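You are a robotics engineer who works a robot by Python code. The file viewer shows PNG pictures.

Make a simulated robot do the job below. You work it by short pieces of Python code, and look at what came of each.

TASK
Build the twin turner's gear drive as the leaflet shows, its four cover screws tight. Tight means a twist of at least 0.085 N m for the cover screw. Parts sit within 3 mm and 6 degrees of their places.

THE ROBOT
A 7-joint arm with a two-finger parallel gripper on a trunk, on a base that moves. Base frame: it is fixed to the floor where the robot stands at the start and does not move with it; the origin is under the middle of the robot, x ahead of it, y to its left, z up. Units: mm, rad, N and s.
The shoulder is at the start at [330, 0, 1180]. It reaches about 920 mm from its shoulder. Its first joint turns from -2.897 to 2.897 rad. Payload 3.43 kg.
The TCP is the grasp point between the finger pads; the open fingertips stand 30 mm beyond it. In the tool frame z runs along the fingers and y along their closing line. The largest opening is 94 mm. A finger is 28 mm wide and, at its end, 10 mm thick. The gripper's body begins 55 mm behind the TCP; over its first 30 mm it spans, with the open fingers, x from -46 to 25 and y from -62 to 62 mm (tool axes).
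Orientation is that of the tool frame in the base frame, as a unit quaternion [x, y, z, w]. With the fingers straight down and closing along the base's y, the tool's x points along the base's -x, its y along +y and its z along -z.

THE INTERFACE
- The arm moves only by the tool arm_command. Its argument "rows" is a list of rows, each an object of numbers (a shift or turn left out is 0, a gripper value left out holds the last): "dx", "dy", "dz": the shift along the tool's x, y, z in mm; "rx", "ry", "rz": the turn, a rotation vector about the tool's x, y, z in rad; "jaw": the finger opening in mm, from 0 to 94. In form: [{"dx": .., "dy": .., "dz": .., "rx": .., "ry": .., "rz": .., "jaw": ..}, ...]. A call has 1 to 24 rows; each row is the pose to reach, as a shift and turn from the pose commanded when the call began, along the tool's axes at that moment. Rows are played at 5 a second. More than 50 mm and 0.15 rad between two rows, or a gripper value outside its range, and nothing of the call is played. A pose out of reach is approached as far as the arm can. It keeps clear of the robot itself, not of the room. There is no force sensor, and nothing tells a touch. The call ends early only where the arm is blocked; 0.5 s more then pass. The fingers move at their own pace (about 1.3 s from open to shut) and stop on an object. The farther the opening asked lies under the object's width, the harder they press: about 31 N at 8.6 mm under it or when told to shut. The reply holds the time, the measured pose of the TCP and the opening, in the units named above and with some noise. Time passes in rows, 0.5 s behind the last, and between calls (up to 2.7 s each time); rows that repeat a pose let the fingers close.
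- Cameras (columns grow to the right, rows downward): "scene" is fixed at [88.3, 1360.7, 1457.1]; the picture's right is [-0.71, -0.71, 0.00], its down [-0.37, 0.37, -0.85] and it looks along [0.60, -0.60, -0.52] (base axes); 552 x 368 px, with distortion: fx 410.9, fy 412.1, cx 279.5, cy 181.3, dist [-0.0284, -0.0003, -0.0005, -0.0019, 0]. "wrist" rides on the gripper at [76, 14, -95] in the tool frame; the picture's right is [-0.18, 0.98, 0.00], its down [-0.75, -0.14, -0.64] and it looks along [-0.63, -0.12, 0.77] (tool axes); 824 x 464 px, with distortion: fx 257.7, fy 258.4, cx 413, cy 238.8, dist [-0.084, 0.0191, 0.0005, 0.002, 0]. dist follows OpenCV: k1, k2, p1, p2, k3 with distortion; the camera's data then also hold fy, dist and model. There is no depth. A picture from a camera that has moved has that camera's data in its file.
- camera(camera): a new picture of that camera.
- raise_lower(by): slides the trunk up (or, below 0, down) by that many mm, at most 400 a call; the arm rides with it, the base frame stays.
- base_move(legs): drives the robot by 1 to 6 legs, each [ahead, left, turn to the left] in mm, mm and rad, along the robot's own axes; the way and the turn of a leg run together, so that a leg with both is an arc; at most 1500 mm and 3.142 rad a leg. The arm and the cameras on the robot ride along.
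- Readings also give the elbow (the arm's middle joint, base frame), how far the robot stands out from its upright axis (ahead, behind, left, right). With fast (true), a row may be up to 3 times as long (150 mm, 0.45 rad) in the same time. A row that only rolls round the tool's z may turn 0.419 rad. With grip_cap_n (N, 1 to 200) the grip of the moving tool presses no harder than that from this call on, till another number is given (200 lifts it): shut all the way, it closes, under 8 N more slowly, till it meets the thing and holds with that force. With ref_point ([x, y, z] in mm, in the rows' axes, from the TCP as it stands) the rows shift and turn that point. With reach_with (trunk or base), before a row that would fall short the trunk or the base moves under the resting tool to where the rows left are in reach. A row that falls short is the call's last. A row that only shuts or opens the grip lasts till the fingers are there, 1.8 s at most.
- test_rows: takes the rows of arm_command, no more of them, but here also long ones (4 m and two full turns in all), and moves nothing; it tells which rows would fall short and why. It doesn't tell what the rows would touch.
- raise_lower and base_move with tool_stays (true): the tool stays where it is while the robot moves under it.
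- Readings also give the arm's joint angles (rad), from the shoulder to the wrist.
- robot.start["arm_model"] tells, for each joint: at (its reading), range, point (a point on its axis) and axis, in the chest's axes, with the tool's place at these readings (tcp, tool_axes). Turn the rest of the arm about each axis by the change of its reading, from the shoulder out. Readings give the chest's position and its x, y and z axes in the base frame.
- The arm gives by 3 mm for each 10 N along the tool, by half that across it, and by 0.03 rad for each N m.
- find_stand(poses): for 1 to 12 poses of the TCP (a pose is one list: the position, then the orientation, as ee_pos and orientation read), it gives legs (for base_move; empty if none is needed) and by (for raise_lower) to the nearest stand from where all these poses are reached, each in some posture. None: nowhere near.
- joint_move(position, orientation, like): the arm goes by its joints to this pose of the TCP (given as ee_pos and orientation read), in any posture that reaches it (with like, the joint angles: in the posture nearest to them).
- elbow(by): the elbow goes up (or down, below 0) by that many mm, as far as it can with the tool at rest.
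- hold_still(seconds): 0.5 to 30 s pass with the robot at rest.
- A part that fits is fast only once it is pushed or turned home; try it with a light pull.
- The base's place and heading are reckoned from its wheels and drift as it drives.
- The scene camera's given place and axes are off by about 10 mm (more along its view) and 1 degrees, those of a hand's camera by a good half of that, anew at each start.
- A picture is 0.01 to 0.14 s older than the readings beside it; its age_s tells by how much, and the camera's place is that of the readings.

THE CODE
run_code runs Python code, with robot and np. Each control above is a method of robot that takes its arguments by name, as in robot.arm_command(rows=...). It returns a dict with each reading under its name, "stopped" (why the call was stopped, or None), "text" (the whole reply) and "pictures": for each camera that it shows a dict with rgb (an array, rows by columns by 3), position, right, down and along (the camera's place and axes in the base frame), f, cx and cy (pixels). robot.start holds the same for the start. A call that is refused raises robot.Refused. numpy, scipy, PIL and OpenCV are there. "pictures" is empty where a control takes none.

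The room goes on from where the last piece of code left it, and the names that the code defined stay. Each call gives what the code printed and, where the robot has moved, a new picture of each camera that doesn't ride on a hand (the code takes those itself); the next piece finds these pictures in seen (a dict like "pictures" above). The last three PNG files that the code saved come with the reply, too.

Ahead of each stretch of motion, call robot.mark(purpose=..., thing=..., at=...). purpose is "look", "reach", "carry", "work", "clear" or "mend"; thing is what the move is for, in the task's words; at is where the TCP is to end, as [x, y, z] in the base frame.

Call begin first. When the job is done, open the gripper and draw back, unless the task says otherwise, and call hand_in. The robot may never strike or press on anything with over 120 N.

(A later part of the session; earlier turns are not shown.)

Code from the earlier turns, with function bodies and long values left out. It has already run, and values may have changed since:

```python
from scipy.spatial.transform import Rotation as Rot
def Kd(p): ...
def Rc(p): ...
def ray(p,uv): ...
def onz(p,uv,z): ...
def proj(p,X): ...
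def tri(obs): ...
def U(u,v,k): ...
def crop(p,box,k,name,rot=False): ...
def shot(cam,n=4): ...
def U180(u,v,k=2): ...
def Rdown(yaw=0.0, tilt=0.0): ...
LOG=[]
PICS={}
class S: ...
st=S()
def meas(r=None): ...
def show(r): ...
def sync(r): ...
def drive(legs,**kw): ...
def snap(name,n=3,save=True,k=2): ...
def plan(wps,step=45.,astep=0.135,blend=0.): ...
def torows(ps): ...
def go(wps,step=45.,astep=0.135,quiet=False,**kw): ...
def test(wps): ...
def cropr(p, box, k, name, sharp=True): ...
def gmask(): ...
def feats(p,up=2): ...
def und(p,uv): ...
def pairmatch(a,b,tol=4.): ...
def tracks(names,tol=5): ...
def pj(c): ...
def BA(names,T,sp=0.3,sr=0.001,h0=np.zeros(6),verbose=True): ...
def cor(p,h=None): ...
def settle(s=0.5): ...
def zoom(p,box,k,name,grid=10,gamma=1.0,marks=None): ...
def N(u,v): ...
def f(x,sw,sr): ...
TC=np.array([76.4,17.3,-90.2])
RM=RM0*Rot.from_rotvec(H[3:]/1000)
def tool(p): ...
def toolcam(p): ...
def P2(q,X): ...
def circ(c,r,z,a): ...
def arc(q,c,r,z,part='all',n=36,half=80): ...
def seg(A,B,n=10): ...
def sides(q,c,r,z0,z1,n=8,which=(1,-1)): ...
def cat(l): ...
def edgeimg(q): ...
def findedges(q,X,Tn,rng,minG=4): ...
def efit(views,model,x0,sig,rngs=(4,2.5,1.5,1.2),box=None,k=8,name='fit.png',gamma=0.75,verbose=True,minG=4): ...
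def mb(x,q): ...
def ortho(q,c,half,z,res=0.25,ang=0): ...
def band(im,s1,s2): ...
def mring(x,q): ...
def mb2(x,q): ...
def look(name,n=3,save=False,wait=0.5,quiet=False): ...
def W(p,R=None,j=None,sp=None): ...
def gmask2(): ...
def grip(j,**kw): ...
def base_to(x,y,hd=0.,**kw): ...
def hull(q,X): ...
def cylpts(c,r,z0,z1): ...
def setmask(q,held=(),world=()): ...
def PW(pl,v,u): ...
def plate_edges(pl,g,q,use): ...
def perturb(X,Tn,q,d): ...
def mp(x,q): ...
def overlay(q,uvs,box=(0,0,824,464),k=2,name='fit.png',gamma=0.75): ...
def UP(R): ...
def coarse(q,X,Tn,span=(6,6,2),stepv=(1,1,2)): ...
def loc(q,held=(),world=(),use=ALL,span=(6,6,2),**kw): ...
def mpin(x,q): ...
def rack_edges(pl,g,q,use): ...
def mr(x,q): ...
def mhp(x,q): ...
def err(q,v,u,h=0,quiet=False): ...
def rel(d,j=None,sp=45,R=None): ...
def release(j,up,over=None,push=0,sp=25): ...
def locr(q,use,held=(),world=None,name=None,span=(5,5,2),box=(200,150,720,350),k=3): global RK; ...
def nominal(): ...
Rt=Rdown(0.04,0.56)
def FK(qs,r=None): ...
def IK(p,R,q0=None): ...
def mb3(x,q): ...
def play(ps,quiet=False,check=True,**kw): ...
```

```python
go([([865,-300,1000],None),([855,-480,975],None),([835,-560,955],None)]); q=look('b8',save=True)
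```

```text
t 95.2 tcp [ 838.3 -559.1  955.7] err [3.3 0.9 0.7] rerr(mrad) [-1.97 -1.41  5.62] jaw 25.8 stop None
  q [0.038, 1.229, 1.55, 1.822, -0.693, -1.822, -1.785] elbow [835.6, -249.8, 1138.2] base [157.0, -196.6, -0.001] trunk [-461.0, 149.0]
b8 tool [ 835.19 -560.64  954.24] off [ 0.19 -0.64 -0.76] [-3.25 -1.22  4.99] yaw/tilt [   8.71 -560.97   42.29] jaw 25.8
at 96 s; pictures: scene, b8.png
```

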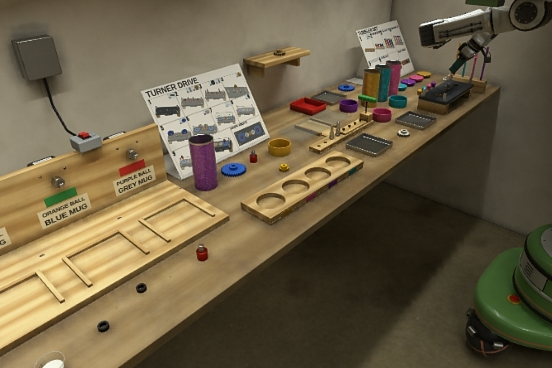

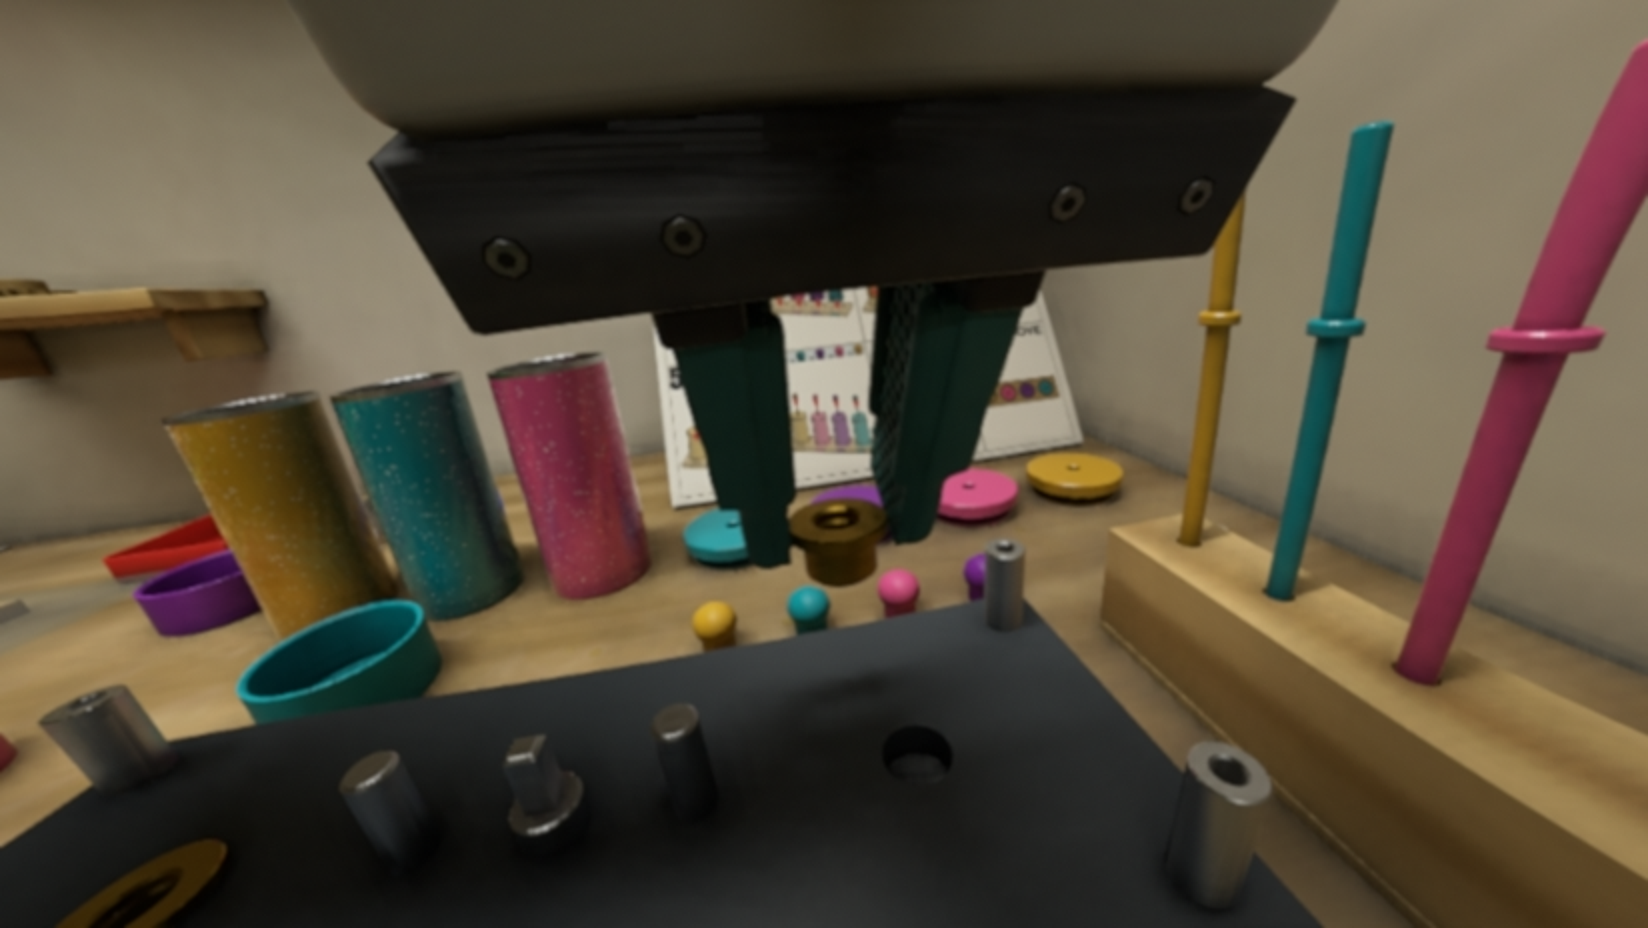

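```python
def tiltcam(p,R):
    "camera in a frame with origin at the TCP and the axes the world has when the tool is at R"
    if isinstance(p,str): p=PICS[p]
    q=dict(p); q['position']=R.apply(TC); q['right'],q['down'],q['along']=(R*RM).as_matrix().T; return q
R0t=Rdown(0,0.56)
def mbt(x,q):
    X,Tn=cat([arc(q,x[:2],x[5],x[2]-.3,'far',half=95,n=48),arc(q,x[:2],x[5],x[2]-3.7,(48,72),n=72),arc(q,x[:2],x[5],x[2]-3.7,(-72,-48),n=72),arc(q,x[:2],x[6]-.2,x[2]-15.6,'near',half=75),sides(q,x[:2],x[6],x[2]-14,x[2]-9,n=4)])
    Rr=Rot.from_rotvec([x[3],x[4],0]); return Rr.apply(X-x[:3])+x[:3],Rr.apply(Tn)
c=R0t.apply([6.5,0,26.5])+[0,0,2]
ts=[tiltcam(n,R0t) for n in('b6','b7','b8')]
xh=efit(ts,mbt,[*c,0,0,13,9],[3,1,3,.05,.05,0.02,.5],rngs=(2.5,1.5,1.2),box=(33,30),k=8,name='a.png'); print('tilt',xh[3:5]*1000,'flange in tool',R0t.inv().apply(xh[:3]-[0,0,2]))
at=loc(q,use=('H2','posts','rim'),span=(10,10,2),name='fit.png',box=(0,240,700,464),k=2); print(at(0,-100))
```

```text
fit [ 12.13  -0.56 -25.42   0.02  -0.    13.01   9.77] sd [0.4  0.08 0.23 0.   0.01 0.02 0.06] med px 0.12 n 163 / 174
tilt [16.72 -4.15] flange in tool [ 4.29 -0.56 29.68]
plate [ 822.87 -474.73  860.05] yaw 0.0445 tilt [-3.68 -2.21] n 133 / 226 med 0.20
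[ 827.61 -575.11  860.38]
at 96 s; pictures: a.png, fit.png
```

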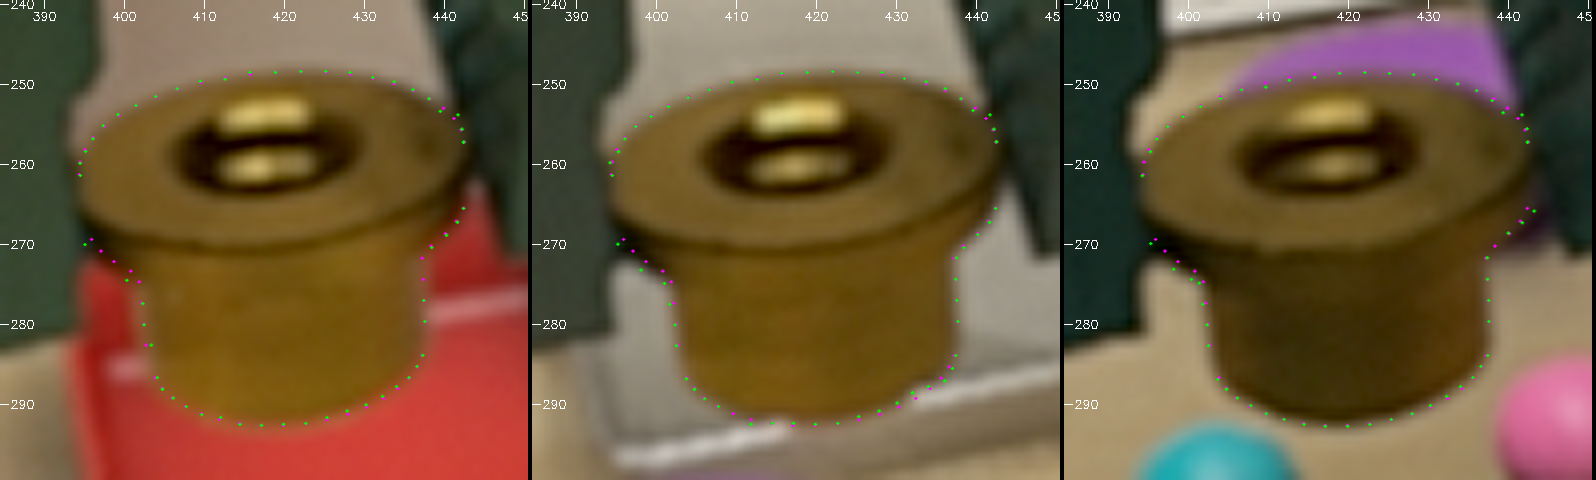

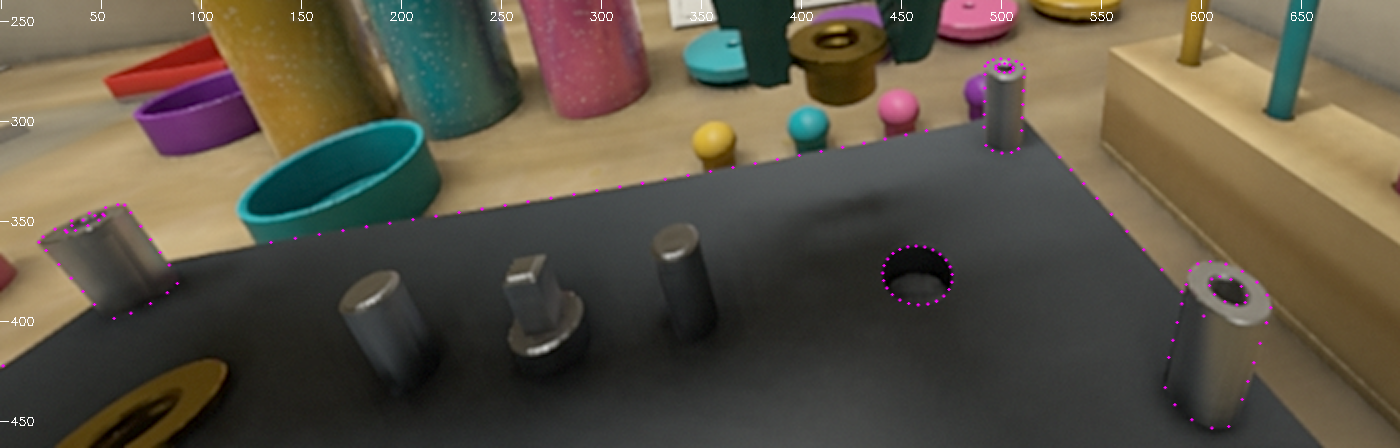

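```python
c=R0t.apply([6.0,-0.14,26.6])+[0,0,2]
xh=efit(ts,mbt,[*c,0,0,12.8,9.5],[1,0.05,1,.05,.05,0.3,.5],rngs=(2.5,1.5,1.2),name=None); print('tilt',xh[3:5]*1000,'flange in tool',R0t.inv().apply(xh[:3]-[0,0,2]))
holdT=R0t.inv().apply(xh[:3]+Rot.from_rotvec([xh[3],xh[4],0]).apply([0,0,-15.8])); hold=Rdown().apply(holdT)
HT=[(Rdown().apply([6,0,30])[:2],19,-12,-48)]
e=err(q,0,-100)
go([rel(-e+[0,0,25],sp=20),rel(-e+[0,0,5],sp=8)],quiet=True)
q=look('b9'); at=loc(q,HT,use=('H2','posts','rim'),name='fit.png',box=(300,200,600,380),k=5); e=err(q,0,-100)
```

```text
fit [ 11.5   -0.17 -25.13  -0.01   0.01  13.22   9.6 ] sd [0.35 0.04 0.2  0.   0.01 0.06 0.06] med px 0.18 n 167 / 174
tilt [-7.4   9.98] flange in tool [ 4.66 -0.17 29.1 ]
part-target [18.98 14.53 52.94]
b9 tool [ 817.34 -575.58  907.2 ] off [ 1.32 -1.05  0.15] [-3.59  0.02  4.75] yaw/tilt [   8.34 -559.73   42.15] jaw 25.8
plate [ 823.15 -473.41  861.51] yaw 0.0423 tilt [-4.37  1.61] n 75 / 226 med 0.20
part-target [ 1.44 -1.86  4.91]
at 98 s; pictures: scene, fit.png
```

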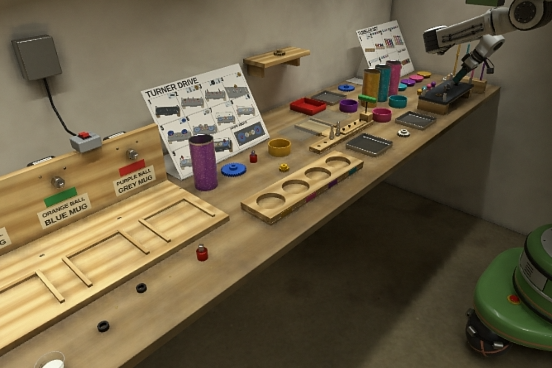

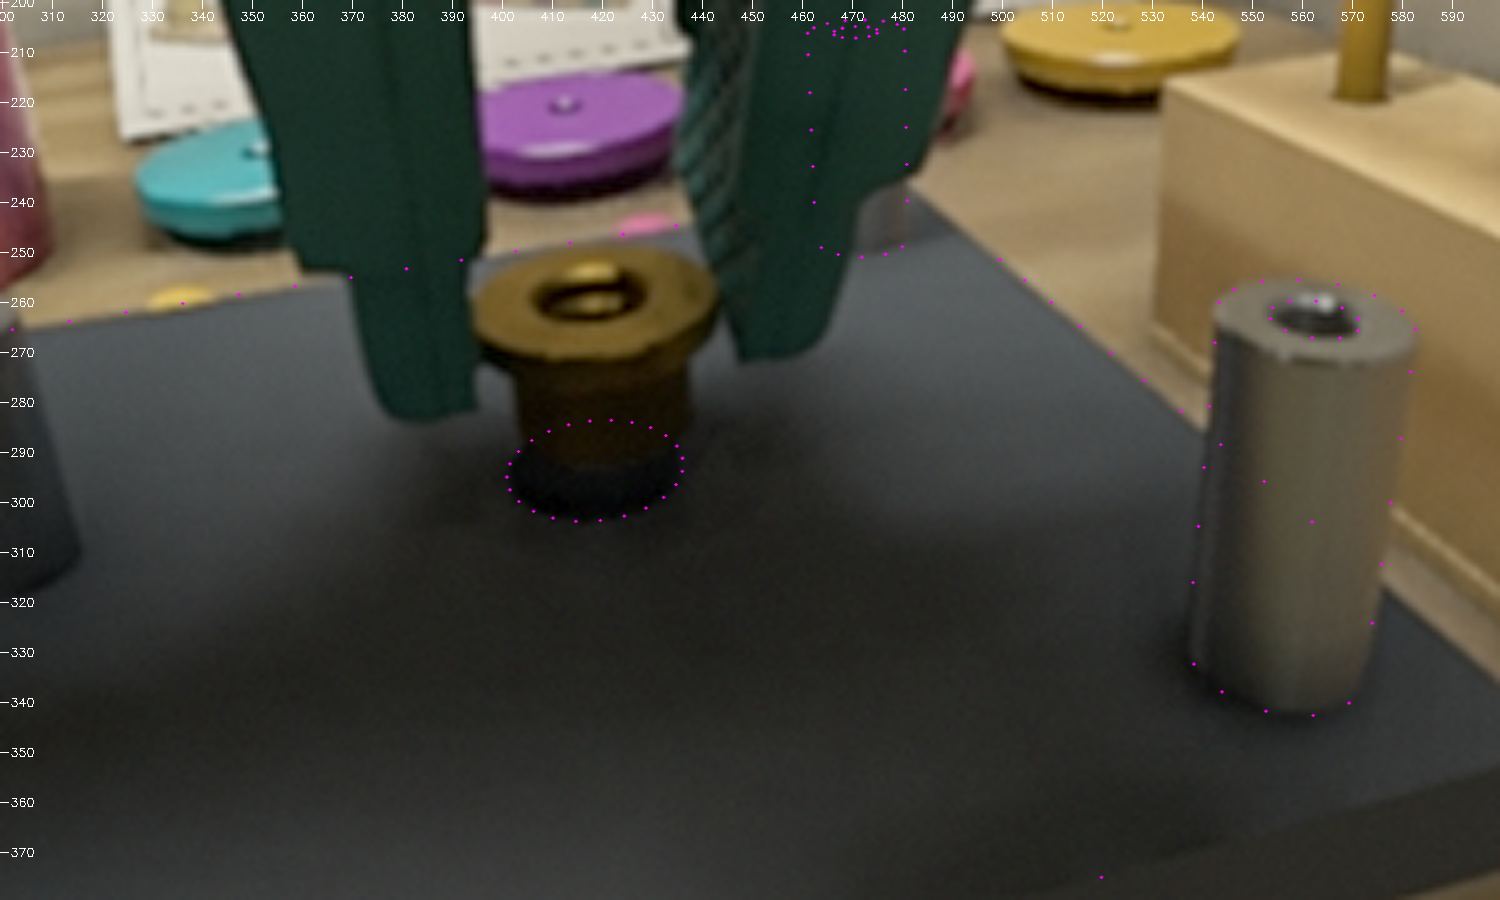

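```python
holdT=holdT+[0.55,0.1,-1.0]; hold=Rdown().apply(holdT); e=err(q,0,-100)
robot.mark(purpose='work',thing='bush',at=[816,-574,895])
go([rel(-e+[0,0,2],sp=2),rel(-e+[0,0,-2.5],sp=1.5)],quiet=True)
q=look('b10'); at=loc(q,HT,use=('H2','posts','rim'),span=(3,3,2),name='fit.png',box=(340,220,500,330),k=8); e=err(q,0,-100)
```

```text
part-target [ 0.44 -1.8   5.47]
b10 tool [ 817.16 -573.3   897.26] off [ 1.57 -0.56 -1.82] [-5.2  -0.39  5.14] yaw/tilt [   6.87 -560.11   42.98] jaw 25.8
plate [ 823.56 -472.87  860.25] yaw 0.0428 tilt [-5.77  2.1 ] n 70 / 226 med 0.20
part-target [-0.17 -0.06 -3.16]
at 99 s; pictures: scene, fit.png
```

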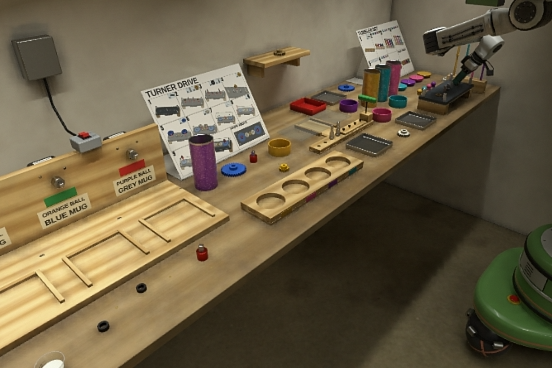

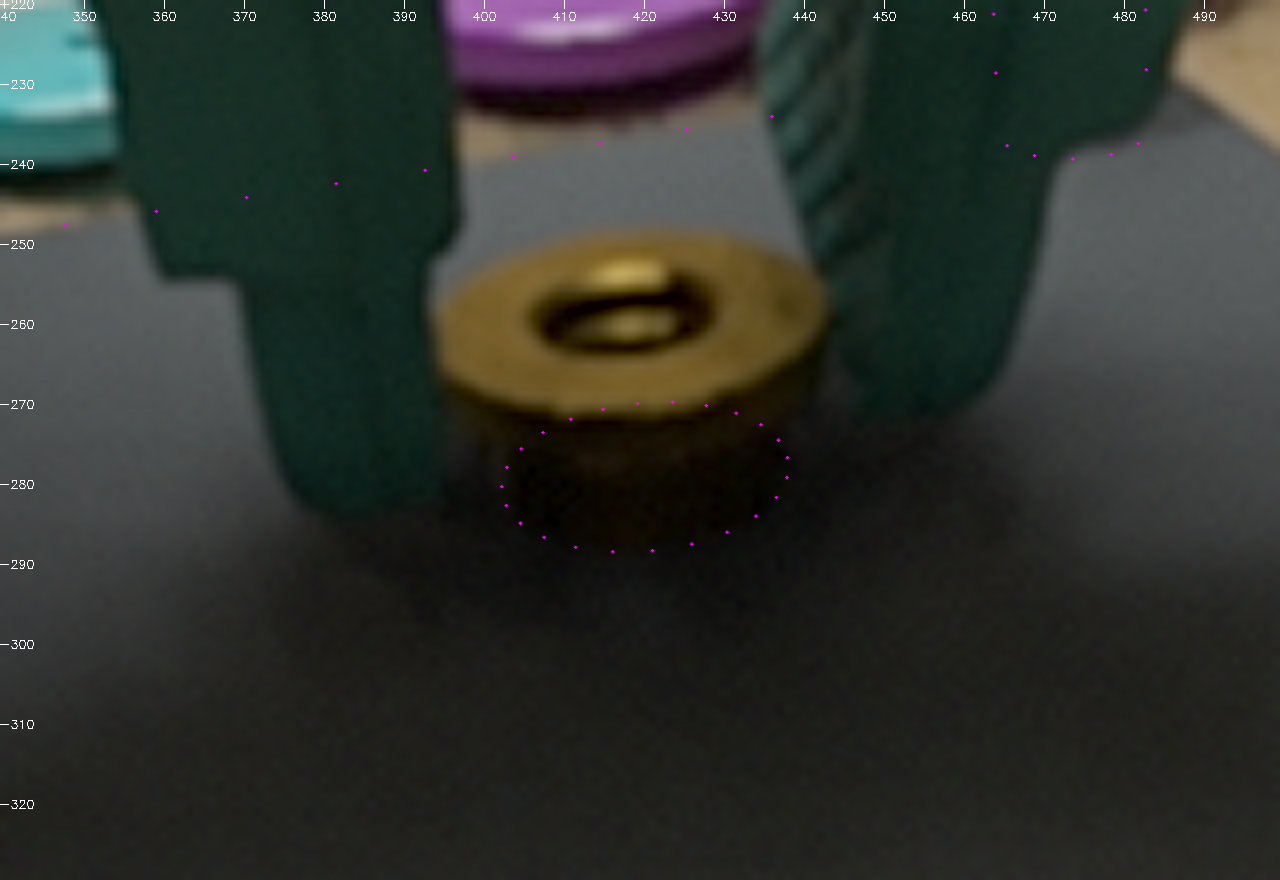

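```python
go([rel([0,0,-3.7],sp=2),rel([0,0,-3.7],35)],quiet=True)
c=at(0,-100)
go([rel([0,0,18],35,18),W(c+[0,0,62],Rdown(0.044),20)])
q=look('b11'); at=loc(q,use=('posts','rim'),name='fit.png',box=(200,180,700,400),k=3)
c=at(0,-100); setmask(q); x=efit([q],lambda x,q:arc(q,x[:2],12.5,x[2],'all',n=40),[c[0],c[1],c[2]+4],[0.1,0.1,4],rngs=(5,3,2,1.5),box=(40,35),k=10,name='a.png'); print('top above plate',x[2]-c[2])
```

```text
t 102.9 tcp [ 827.9 -573.7  925.8] err [ 1.79 -1.07  1.92] rerr(mrad) [-7.2  -0.43  5.13] jaw 19.9 stop None
  q [0.024, 1.096, 1.379, 1.504, -1.079, -1.709, -1.491] elbow [822.2, -243.1, 1101.9] base [157.0, -196.7, -0.001] trunk [-461.0, 149.0]
b11 tool [ 828.12 -574.38  923.09] off [ 2.01 -1.75 -0.78] [-7.87 -2.53  2.73] yaw/tilt [-2.71 -2.09 41.59] jaw 19.9
plate [ 823.98 -473.99  861.17] yaw 0.0441 tilt [-5.49  1.91] n 89 / 202 med 0.17
fit [ 828.07 -574.74  866.17] sd [0.1  0.1  0.28] med px 0.31 n 18 / 40
top above plate 5.075880400858637
at 103 s; pictures: scene, fit.png, a.png
```

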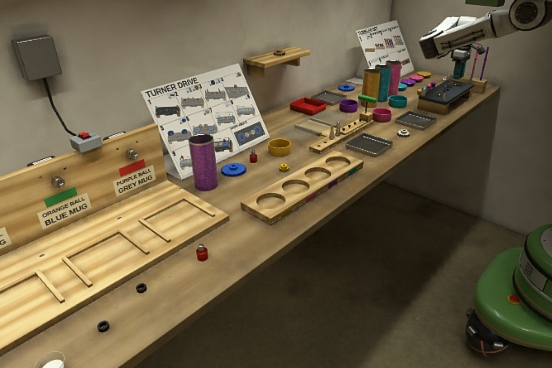

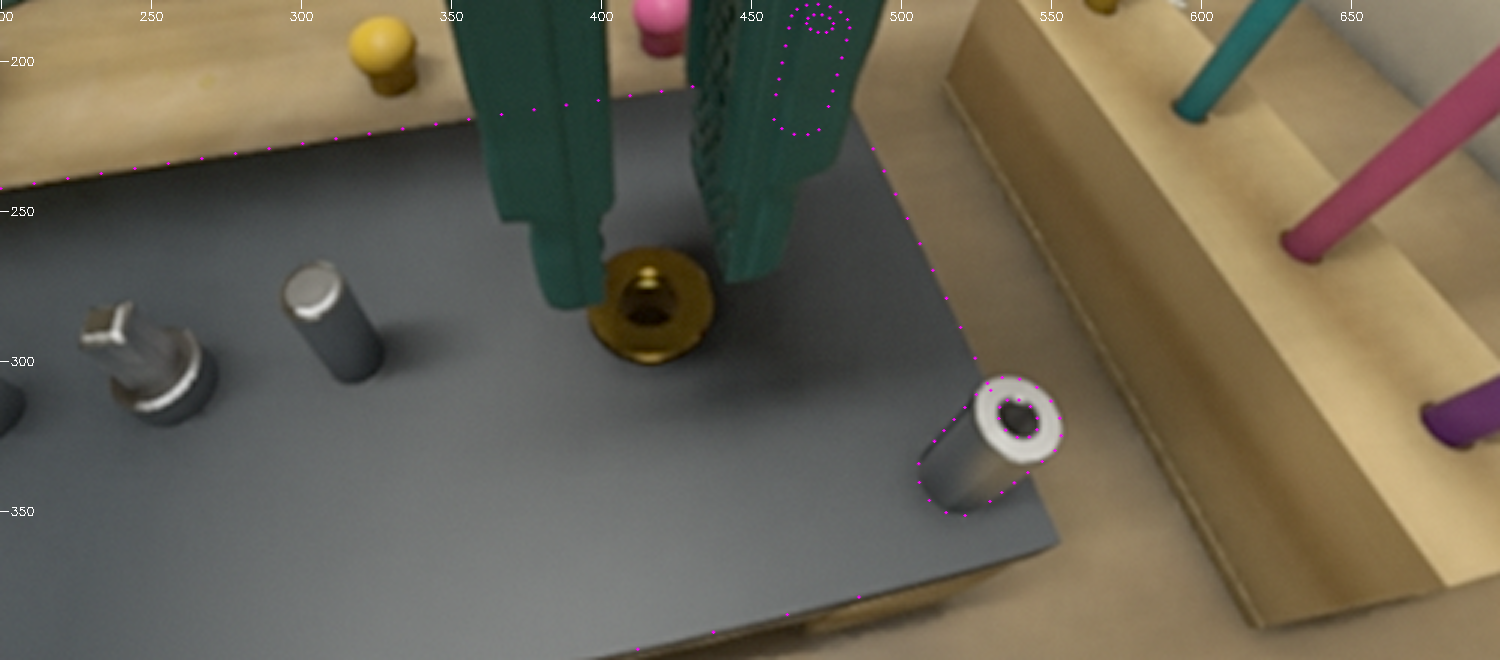

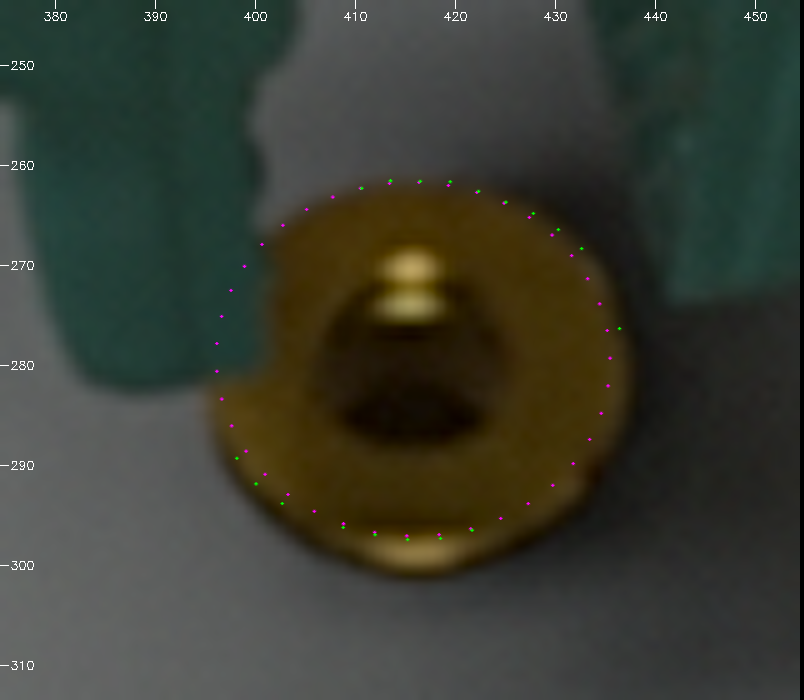

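```python
hold=np.array([0,0,-30.]); e=err(q,0,-100)
go([rel(-e+[0,0,10],10,12),rel(-e+[0,0,-1.5],10,4)],quiet=True)
q=look('b12',wait=0); at=loc(q,use=('posts','rim'),span=(3,3,2)); e=err(q,0,-100)
robot.mark(purpose='clear',thing='bush',at=[828,-574,945])
go([rel([0,0,50],20,25)],quiet=True)
robot.mark(purpose='reach',thing='shaft',at=[938,192,885])
go([([850,-470,980],None)],quiet=True)
q=look('b13',wait=0.5); at=loc(q,use=('posts','rim'),name='fit.png',box=(150,180,700,440),k=3)
for u in(100,-100):
    c=at(0,u); x=efit([q],lambda x,q:arc(q,x[:2],12.7,x[2],'far',n=40,half=90),[c[0],c[1],c[2]+4],[0.05,0.05,4],rngs=(3,2,1.5),name=None,verbose=False); print('top above plate',x[2]-c[2])
```

```text
part-target [ 0.08  0.27 32.  ]
b12 tool [ 826.72 -574.84  895.97] off [ 0.68 -1.94  5.58] [-7.15 -2.28  4.92] yaw/tilt [-1.99 -1.85 43.78] jaw 9.9
plate [ 822.5  -474.13  861.82] yaw 0.0464 tilt [-4.96  1.61] n 80 / 202 med 0.07
part-target [-0.16 -0.27  4.21]
b13 tool [ 851.23 -470.49  978.33] off [ 1.23 -0.49 -1.67] [-8.22 -0.35  4.4 ] yaw/tilt [-3.02  0.1  43.26] jaw 20.2
plate [ 824.21 -474.9   861.36] yaw 0.0467 tilt [-4.21 -0.86] n 142 / 202 med 0.17
top above plate 4.431945275807379
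top above plate 4.587855059621006
at 107 s; pictures: scene, fit.png
```

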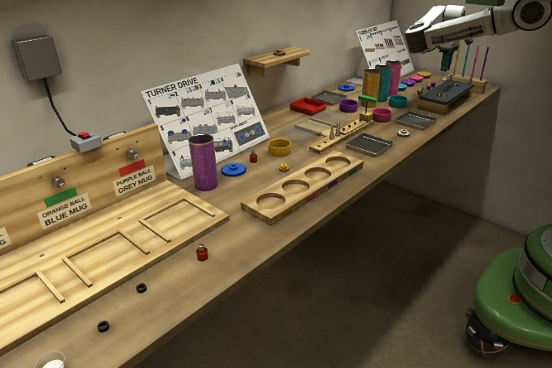

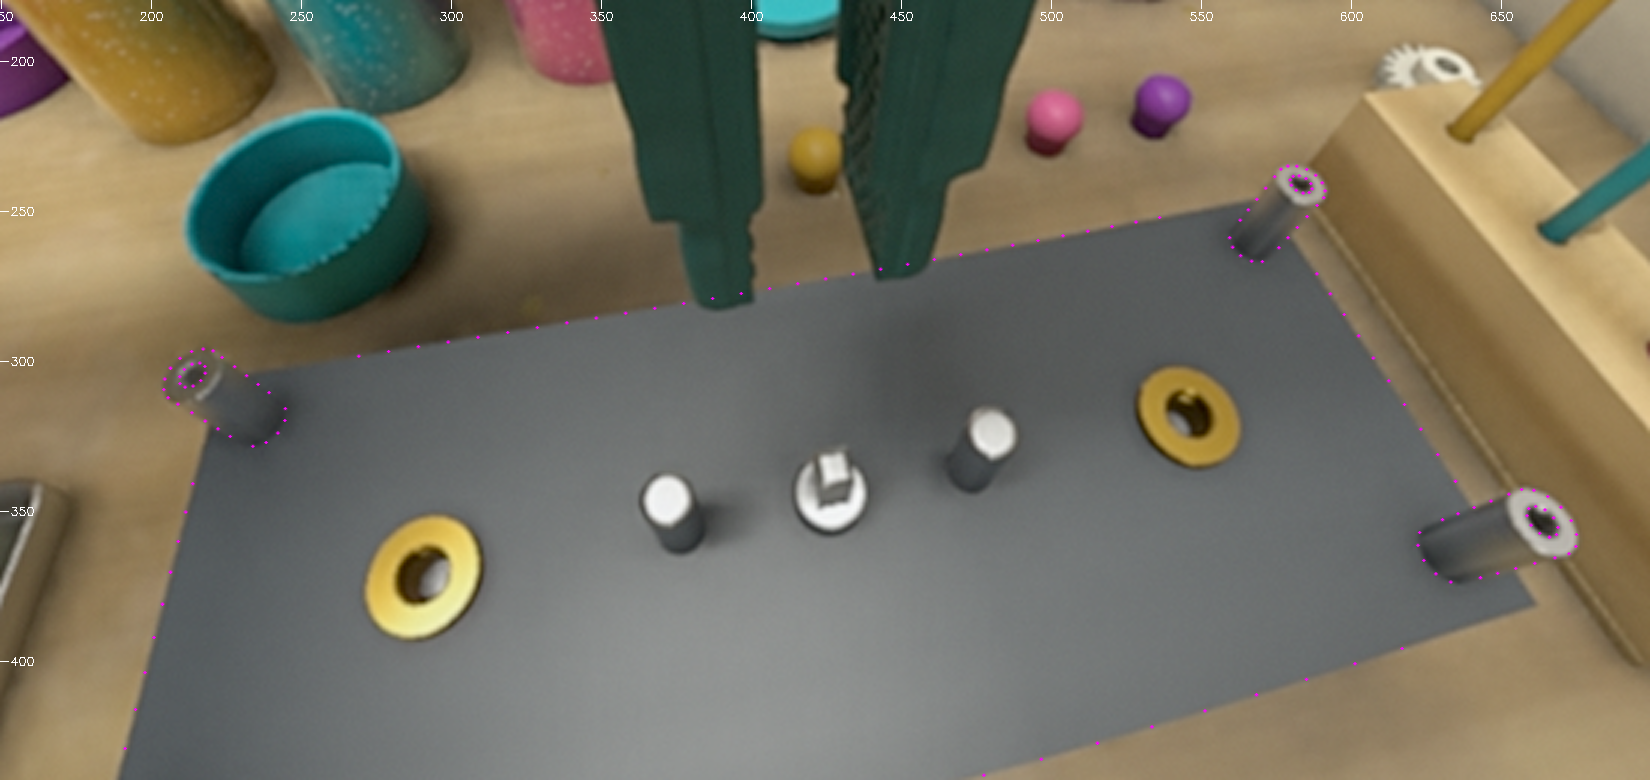

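```python
def sq(c,a,psi): return np.array([np.array(c[:2])+a*np.sqrt(2)*np.array([np.cos(psi+np.pi/4+k*np.pi/2),np.sin(psi+np.pi/4+k*np.pi/2)]) for k in range(4)])
def prism(q,c,a,psi,z0,z1,top=True,n=6,psi0=None,ztop=None,near=False):
    C=sq(c,a,psi); C0=sq(c,a,psi if psi0 is None else psi0); o=q['position'][:2]; d=np.array(c[:2])-o
    ang=np.arctan2(d[0]*(C0-o)[:,1]-d[1]*(C0-o)[:,0],(C0-o)@d); out=[seg([*C[k],z0],[*C[k],z1],n) for k in(ang.argmin(),ang.argmax())]
    if top:
        zt=z1+1 if ztop is None else ztop
        for k in range(4):
            m=(C0[k]+C0[(k+1)%4])/2; facing=(m-np.array(c[:2]))@(o-m)>0
            if not facing or near:
                A,B=C[k],C[(k+1)%4]; out.append(seg([*(A+.2*(B-A)),zt],[*(A+.8*(B-A)),zt],4))
    return cat(out)
def rackview(n,use,held=()):
    "picture with its camera moved into the rack's frame"
    q=cor(n); at=locr(q,use,held); O=at(0,0,0); A=np.stack([at(1,0,0)-O,at(0,1,0)-O,at(0,0,1)-O],1)
    p=dict(q); p['position']=A.T@(q['position']-O); p['right'],p['down'],p['along']=(A.T@Rc(q)).T; setmask(p,held); return p
rv=[rackview('r2',('pin0','pin1','kb')),rackview('r3',('pin1',),[((-1,0),7,-10,-58)]),rackview('r4',('hole0','pin1','kb'),[((-1,0),7,-10,-58)]),rackview('r5',('hole0','pin1','kb')),rackview('r6',('hole0',),[((0,0),7,-10,-58)])]
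def U4(u,v): return N(360+u/4-.5+.125,150+v/4-.5+.125)
for nm,uv in dict(top=(882,112),cyltop=(830,228),sqtop=(777,298),collar=(715,392),collarbot=(725,431)).items():
    o,v=ray(rv[1],U4(*uv)); d=np.array([0,-78])-o[:2]; L=np.linalg.norm(d); print(nm,[round(float(o[2]+v[2]*(L-r)/np.linalg.norm(v[:2])),1) for r in(0,5.5,7.5,9)])
zoom('r6',(440,150,640,280),8,'a.png',gamma=0.9);
```

```text
rack [932.82 309.3  816.01] yaw 0.0423 tilt [-2.85 -0.49] n 113 / 148 med 0.07
rack [935.1  310.88 816.16] yaw 0.0439 tilt [-0.97 -0.36] n 76 / 110 med 0.07
rack [933.79 308.45 816.14] yaw 0.0425 tilt [-1.07 -1.12] n 113 / 148 med 0.07
rack [933.57 309.93 816.76] yaw 0.0434 tilt [-4.35 -0.05] n 132 / 148 med 0.17
rack [933.53 309.48 816.95] yaw 0.0457 tilt [-0.48 -0.51] n 92 / 110 med 0.17
top [55.9, 59.4, 60.7, 61.6]
cyltop [37.8, 42.1, 43.7, 44.8]
sqtop [23.1, 28.1, 29.9, 31.2]
collar [-0.0, 6.0, 8.2, 9.9]
collarbot [-6.6, -0.3, 2.0, 3.7]
at 107 s; pictures: a.png
```

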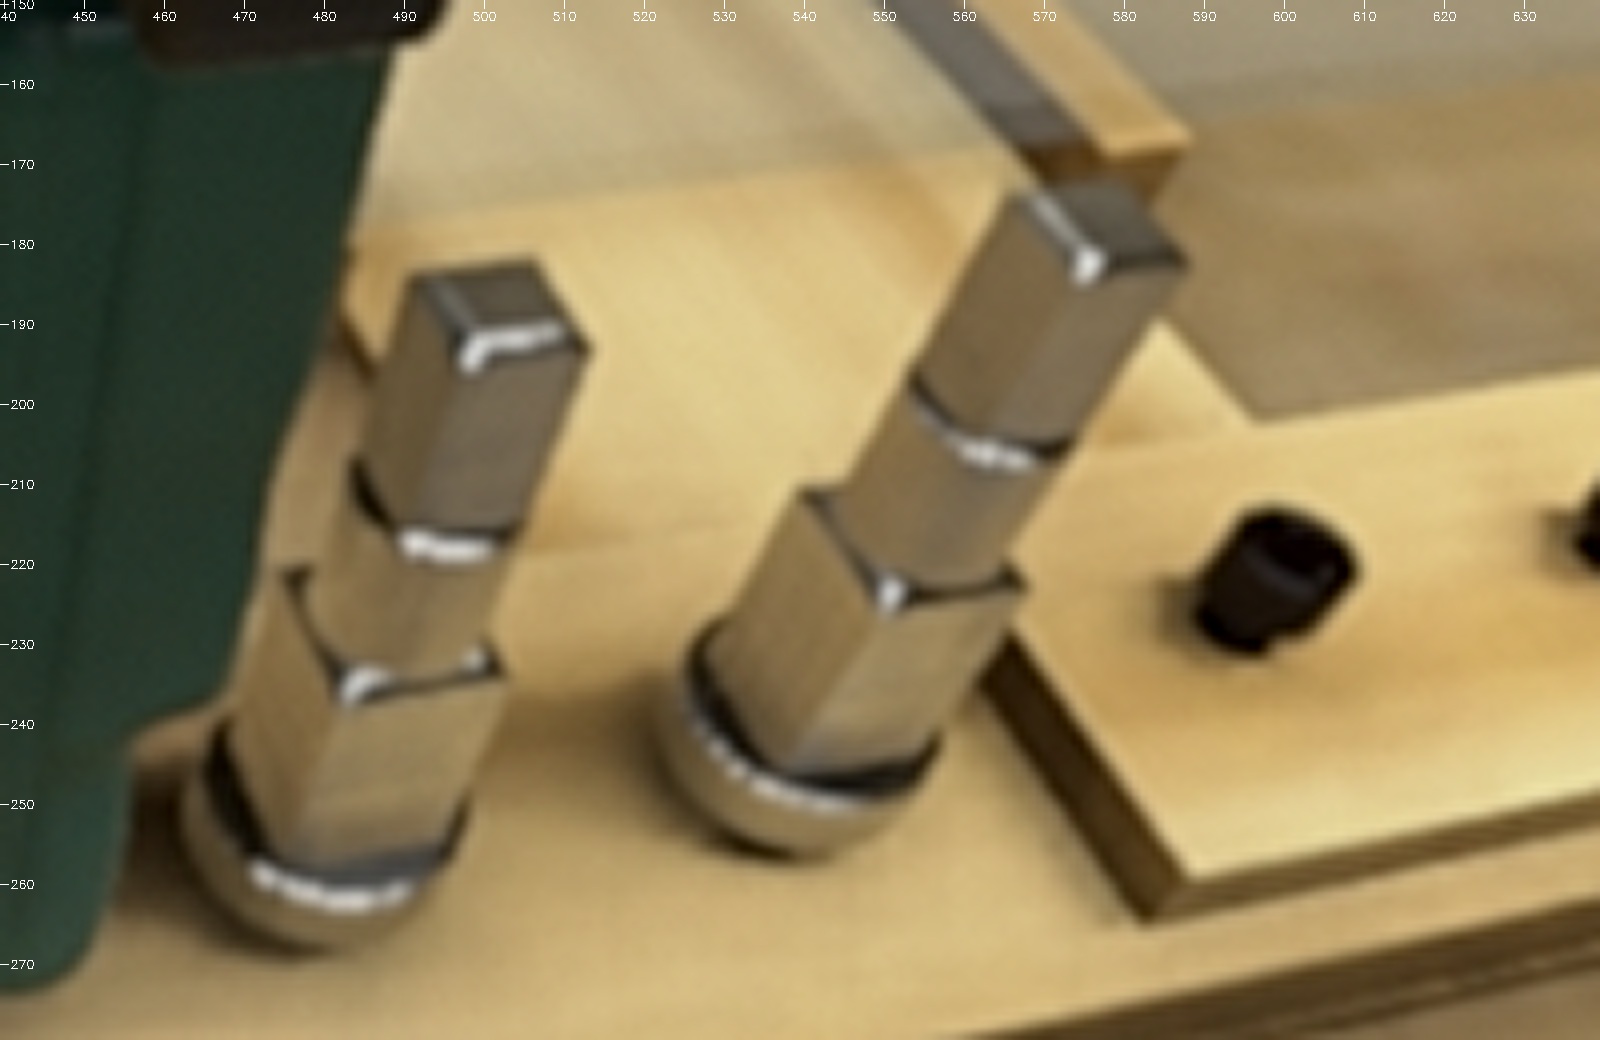

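```python
def shaft_edges(q,c,psi,z,g,parts='tcsk',psi0=None):
    "z: height of the collar's underside"
    ht,a,h1,r1,h2,b,h3,rc=g; o=[]
    if 't' in parts: o.append(prism(q,c,a,psi,z+h1+3,z+ht-2,ztop=z+ht-0.7,psi0=psi0))
    if 'c' in parts: o.append(sides(q,c,r1,z+h2+4,z+h1-2,n=4))
    if 's' in parts: o.append(prism(q,c,b,psi,z+h3+6,z+h2-2,top=False,psi0=psi0))
    if 'k' in parts: o+=[arc(q,c,rc,z+.3,(30,80),n=40),arc(q,c,rc,z+.3,(-80,-30),n=40),sides(q,c,rc,z+1,z+h3-1,n=3)]
    return cat(o)
def ms(x,q): return cat([shaft_edges(q,x[0:2],x[2],x[6],x[7:],psi0=0),shaft_edges(q,x[3:5],x[5],x[6],x[7:],psi0=0)])
xs=efit([rv[0],rv[1],rv[3],rv[4]],ms,[0,-78,0,0,-117,0,3,55,4,39,5.5,26,6,6,9.5],[1,1,.05,1,1,.05,1,2,.5,.01,.5,.01,.5,.01,1],rngs=(3,2,1.5,1.2),name=None); print(xs[[2,5]]*1000)
overlay(rv[4],P2(rv[4],ms(xs,rv[4])[0]),(440,150,640,280),8,'a.png',0.9)
```

```text
fit [  -0.06  -77.87    0.      0.18 -117.27   -0.03    3.57   53.06    3.9
   39.      5.63   26.      5.96    6.      9.71] sd [0.09 0.1  0.02 0.09 0.13 0.02 0.19 0.15 0.02 0.01 0.03 0.01 0.03 0.01
 0.04] med px 0.18 n 362 / 448
[  1.43 -26.41]
at 107 s; pictures: a.png
```

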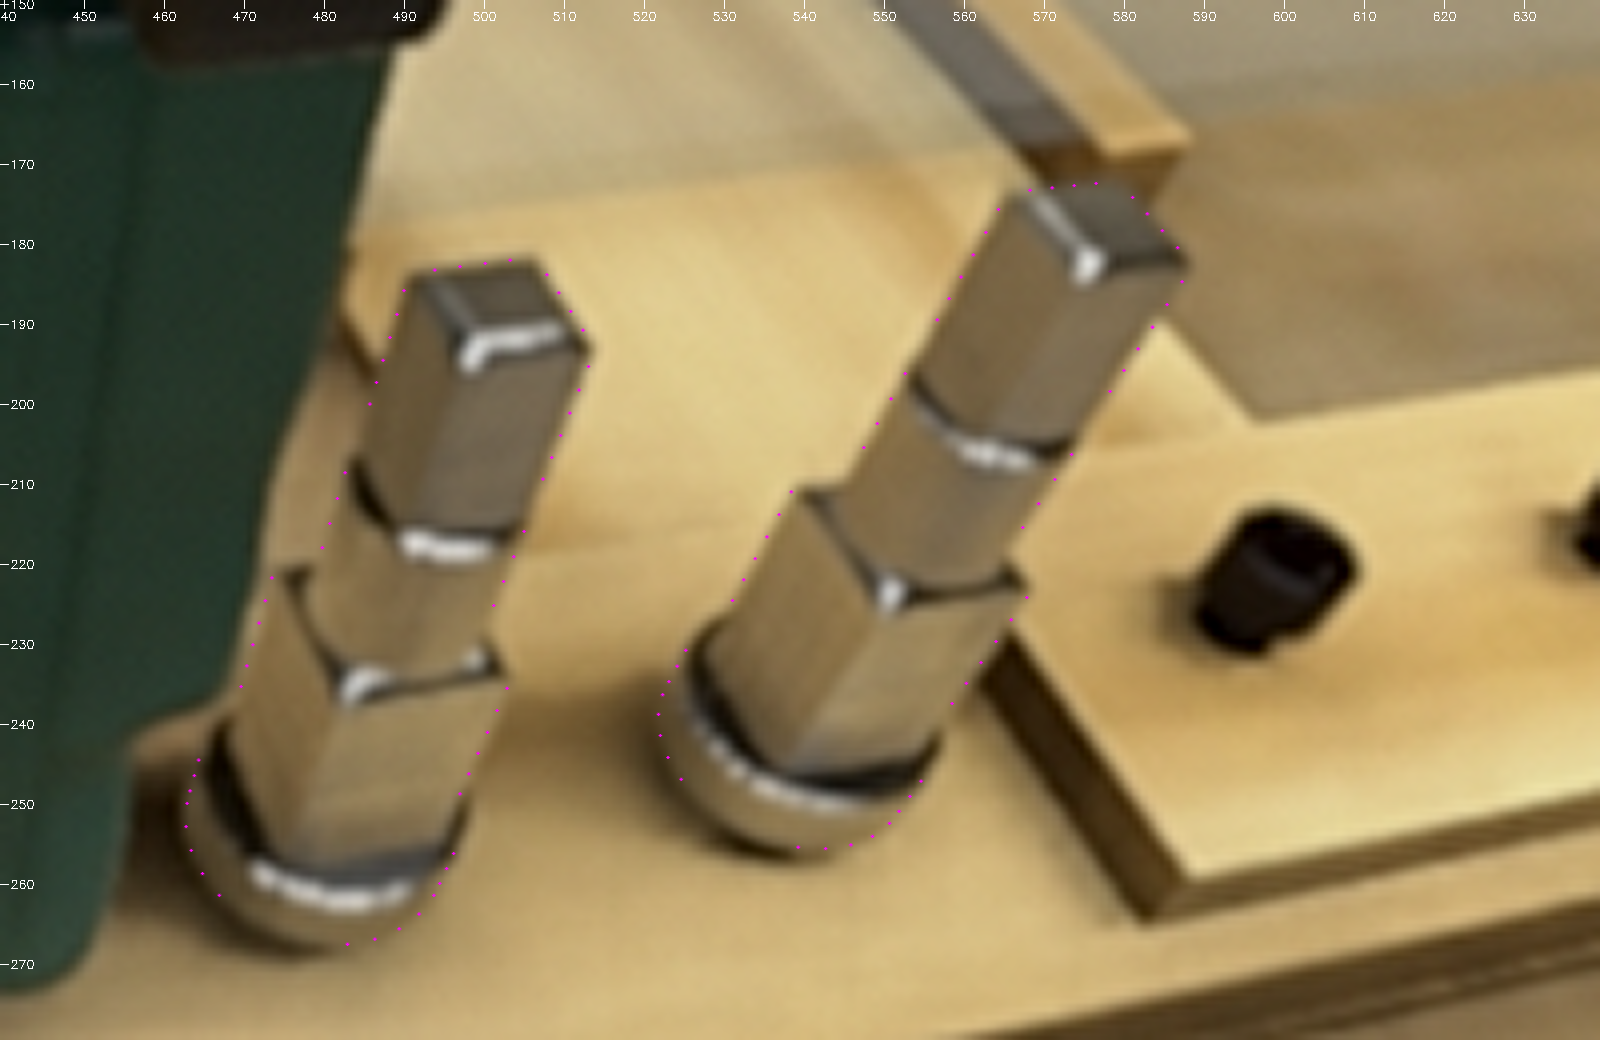

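```python
GS=xs[7:].copy()
OP0=np.array([1,-0.8,-0.5]); OR0=Rot.from_rotvec([-0.005,0,0.004])
robot.mark(purpose='reach',thing='shaft',at=[937,231,865])
nominal(); RK=np.array([934.5,310.5,816.4,0.044]); c=PW(RK,0,-78)
go([([850,-100,980],None,24),([875,100,965],None),W([c[0]-5,c[1]-10,935],Rdown(0.044)),W([*c,915],Rdown(0.044),22,20)],quiet=True)
q=look('s1'); at=locr(q,('hole0','hole1','kb'),name='fit.png'); d=at(0,-78,56.6)-st.tp; print(d)
```

```text
s1 tool [932.55 232.46 913.58] off [-4.38 -0.92 -1.92] [-4.26 -3.71  9.63] yaw/tilt [ 0.67 -3.71 49.63] jaw 21.7
rack [933.11 311.64 816.98] yaw 0.0445 tilt [-4.4  -0.29] n 135 / 148 med 0.17
[  4.07   0.69 -39.92]
at 112 s; pictures: scene, fit.png
```

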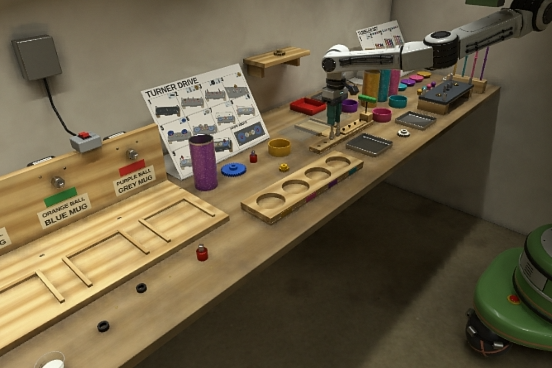

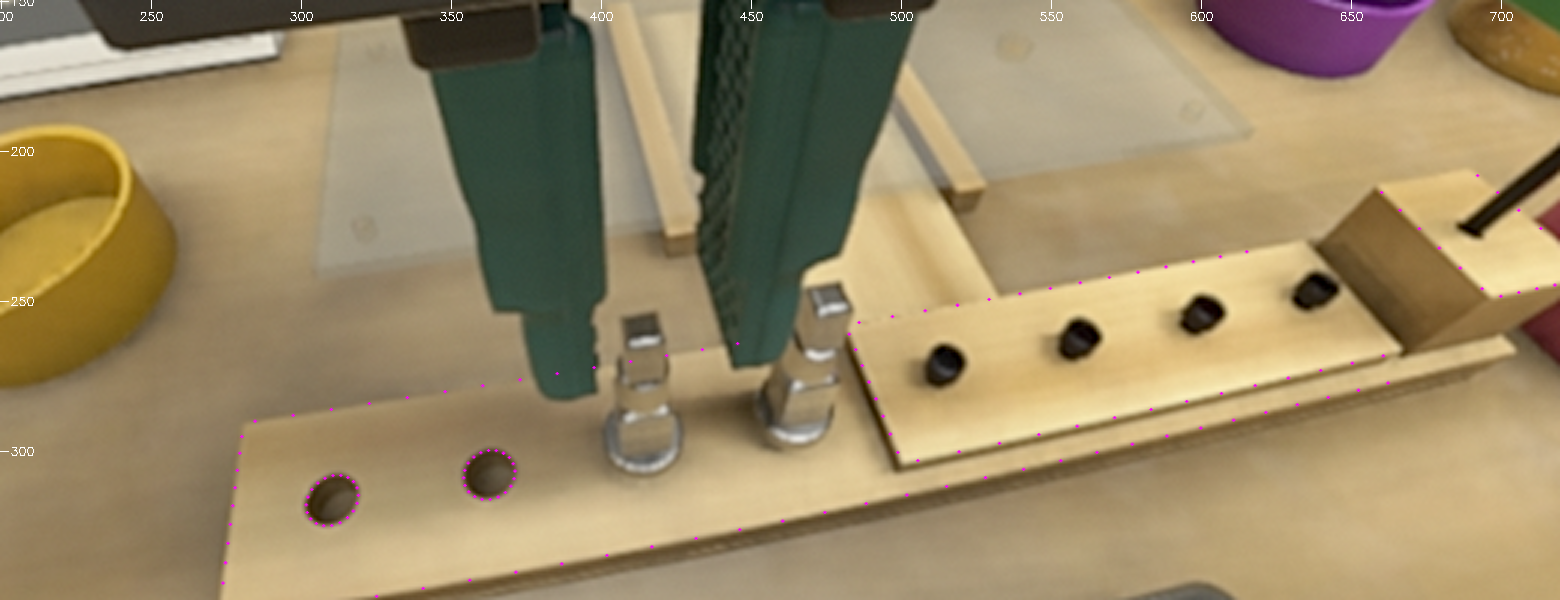

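```python
st.R=Rot.from_rotvec([-0.004,-0.002,0.0075])*st.R; st.p=st.p+st.op; OP0=np.zeros(3); OR0=Rot.identity(); nominal()
d=d+[0,0,-8]
go([rel([d[0],d[1],-8],sp=8,R=Rdown(0.044)),rel(d,sp=14),rel(d,0)],quiet=True)
q=look('s2',wait=0); at=locr(q,('hole0','hole1'),held=[((0,0),10,10,-50)]); ih=UP(st.tR).inv().apply(at(0,-78,3.5)-st.tp); print('collar underside in hand',ih)
robot.mark(purpose='carry',thing='shaft',at=[828,-575,925])
nominal()
go([rel([0,0,22],sp=10),rel([0,0,80],sp=30),([875,130,975],None)],quiet=True)
q=look('s3',wait=0); zoom('s3',(380,180,460,300),9,'a.png',gamma=0.8);
```

```text
s2 tool [935.66 234.76 864.78] off [-0.96  1.61 -0.88] [-4.19  0.9  -0.02] yaw/tilt [-4.17  0.99 43.98] jaw 11.3
rack [932.21 312.41 816.32] yaw 0.0455 tilt [-0.59  0.04] n 118 / 130 med 0.07
collar underside in hand [  0.12  -0.16 -44.95]
s3 tool [875.22 132.31 974.05] off [ 0.22  2.31 -0.95] [-4.41  1.34  0.92] yaw/tilt [-4.38  1.44 44.92] jaw 11.2
at 117 s; pictures: scene, a.png
```

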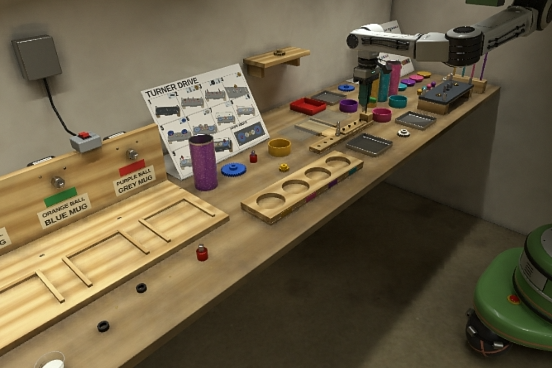

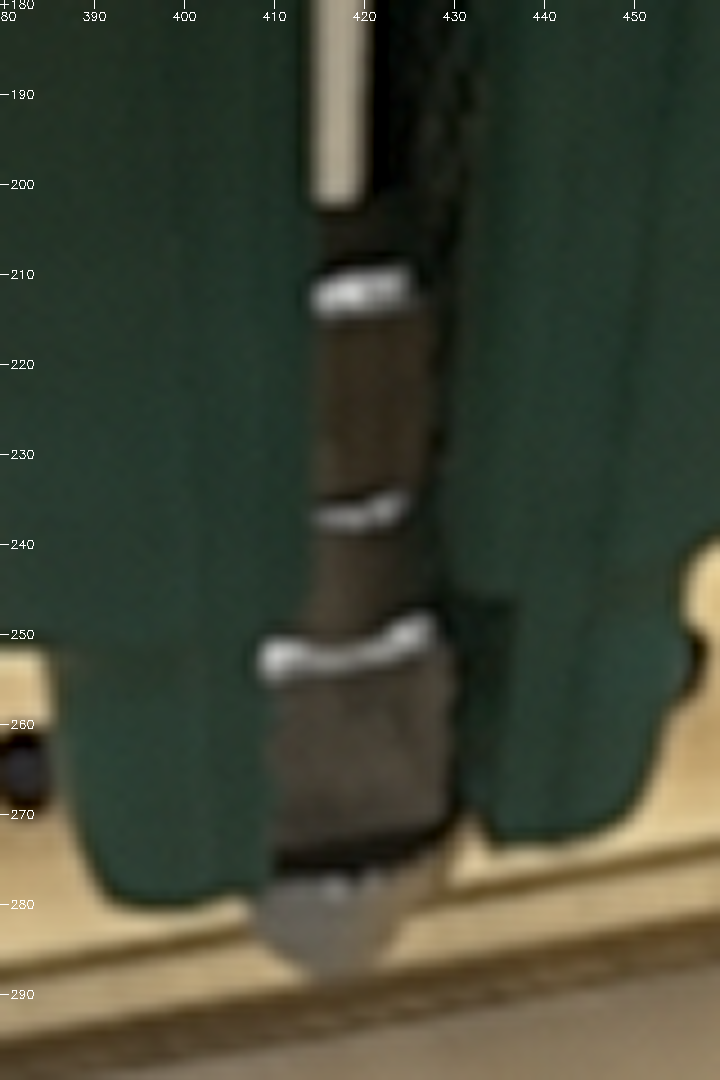

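```python
t=toolcam('s3')
def mhs(x,q): return cat([arc(q,x[:2],x[3],x[2]+0.7,'near',half=50,n=20),seg([x[0]+3.9,x[1]-1.5,x[4]+52.4],[x[0]+3.9,x[1]+1,x[4]+52.4],4),arc(q,x[:2],9.6,x[4]+.3,(-60,-35),n=60)])
xh=efit([t],mhs,[ih[0],-0.15,ih[2]-16,4.7,ih[2]],[.4,.1,3,.3,.3],rngs=(2.5,1.5,1.2),box=(30,50),k=8,name='a.png')
hold=np.array([ih[0],-0.15,ih[2]-16]); HS=[(hold[:2],10.5,-20,-47),(hold[:2],6,12,hold[2])]
PL=np.array([823.8,-474.8,861.2,0.0448])
def bushes(pl,q): return cat([arc(q,PW(pl,0,u),12.7,pl[2]+4.4,'far',n=24,half=85) for u in BU])
BU=[100]
tgt=np.r_[PW(PL,0,-100),PL[2]+4+7]-UP(Rdown(0.044)).apply(hold); st.op=np.array([0,1.5,-.5])
go([([850,-100,995],None),([835,-480,995],None),W(tgt+[0,0,30],Rdown(0.0448)),W(tgt,None,None,15)],quiet=True)
UP2=('posts','rim')
q=look('s4'); at=loc(q,HS,use=UP2,name='fit.png',box=(300,200,600,380),k=5); e=err(q,0,-100,4)
```

```text
fit [  0.1   -0.2  -62.83   4.66 -44.91] sd [0.23 0.09 0.85 0.28 0.24] med px 0.23 n 13 / 18
s4 tool [ 826.86 -576.97  930.07] off [-1.28 -0.91 -3.58] [-3.37  4.23 -0.2 ] yaw/tilt [ 1.1   2.86 43.67] jaw 11.2
plate [ 822.57 -474.53  860.72] yaw 0.0456 tilt [-6.29  0.78] n 97 / 202 med 0.17
part-target [-0.18 -1.64  4.39]
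at 121 s; pictures: scene, a.png, fit.png
```

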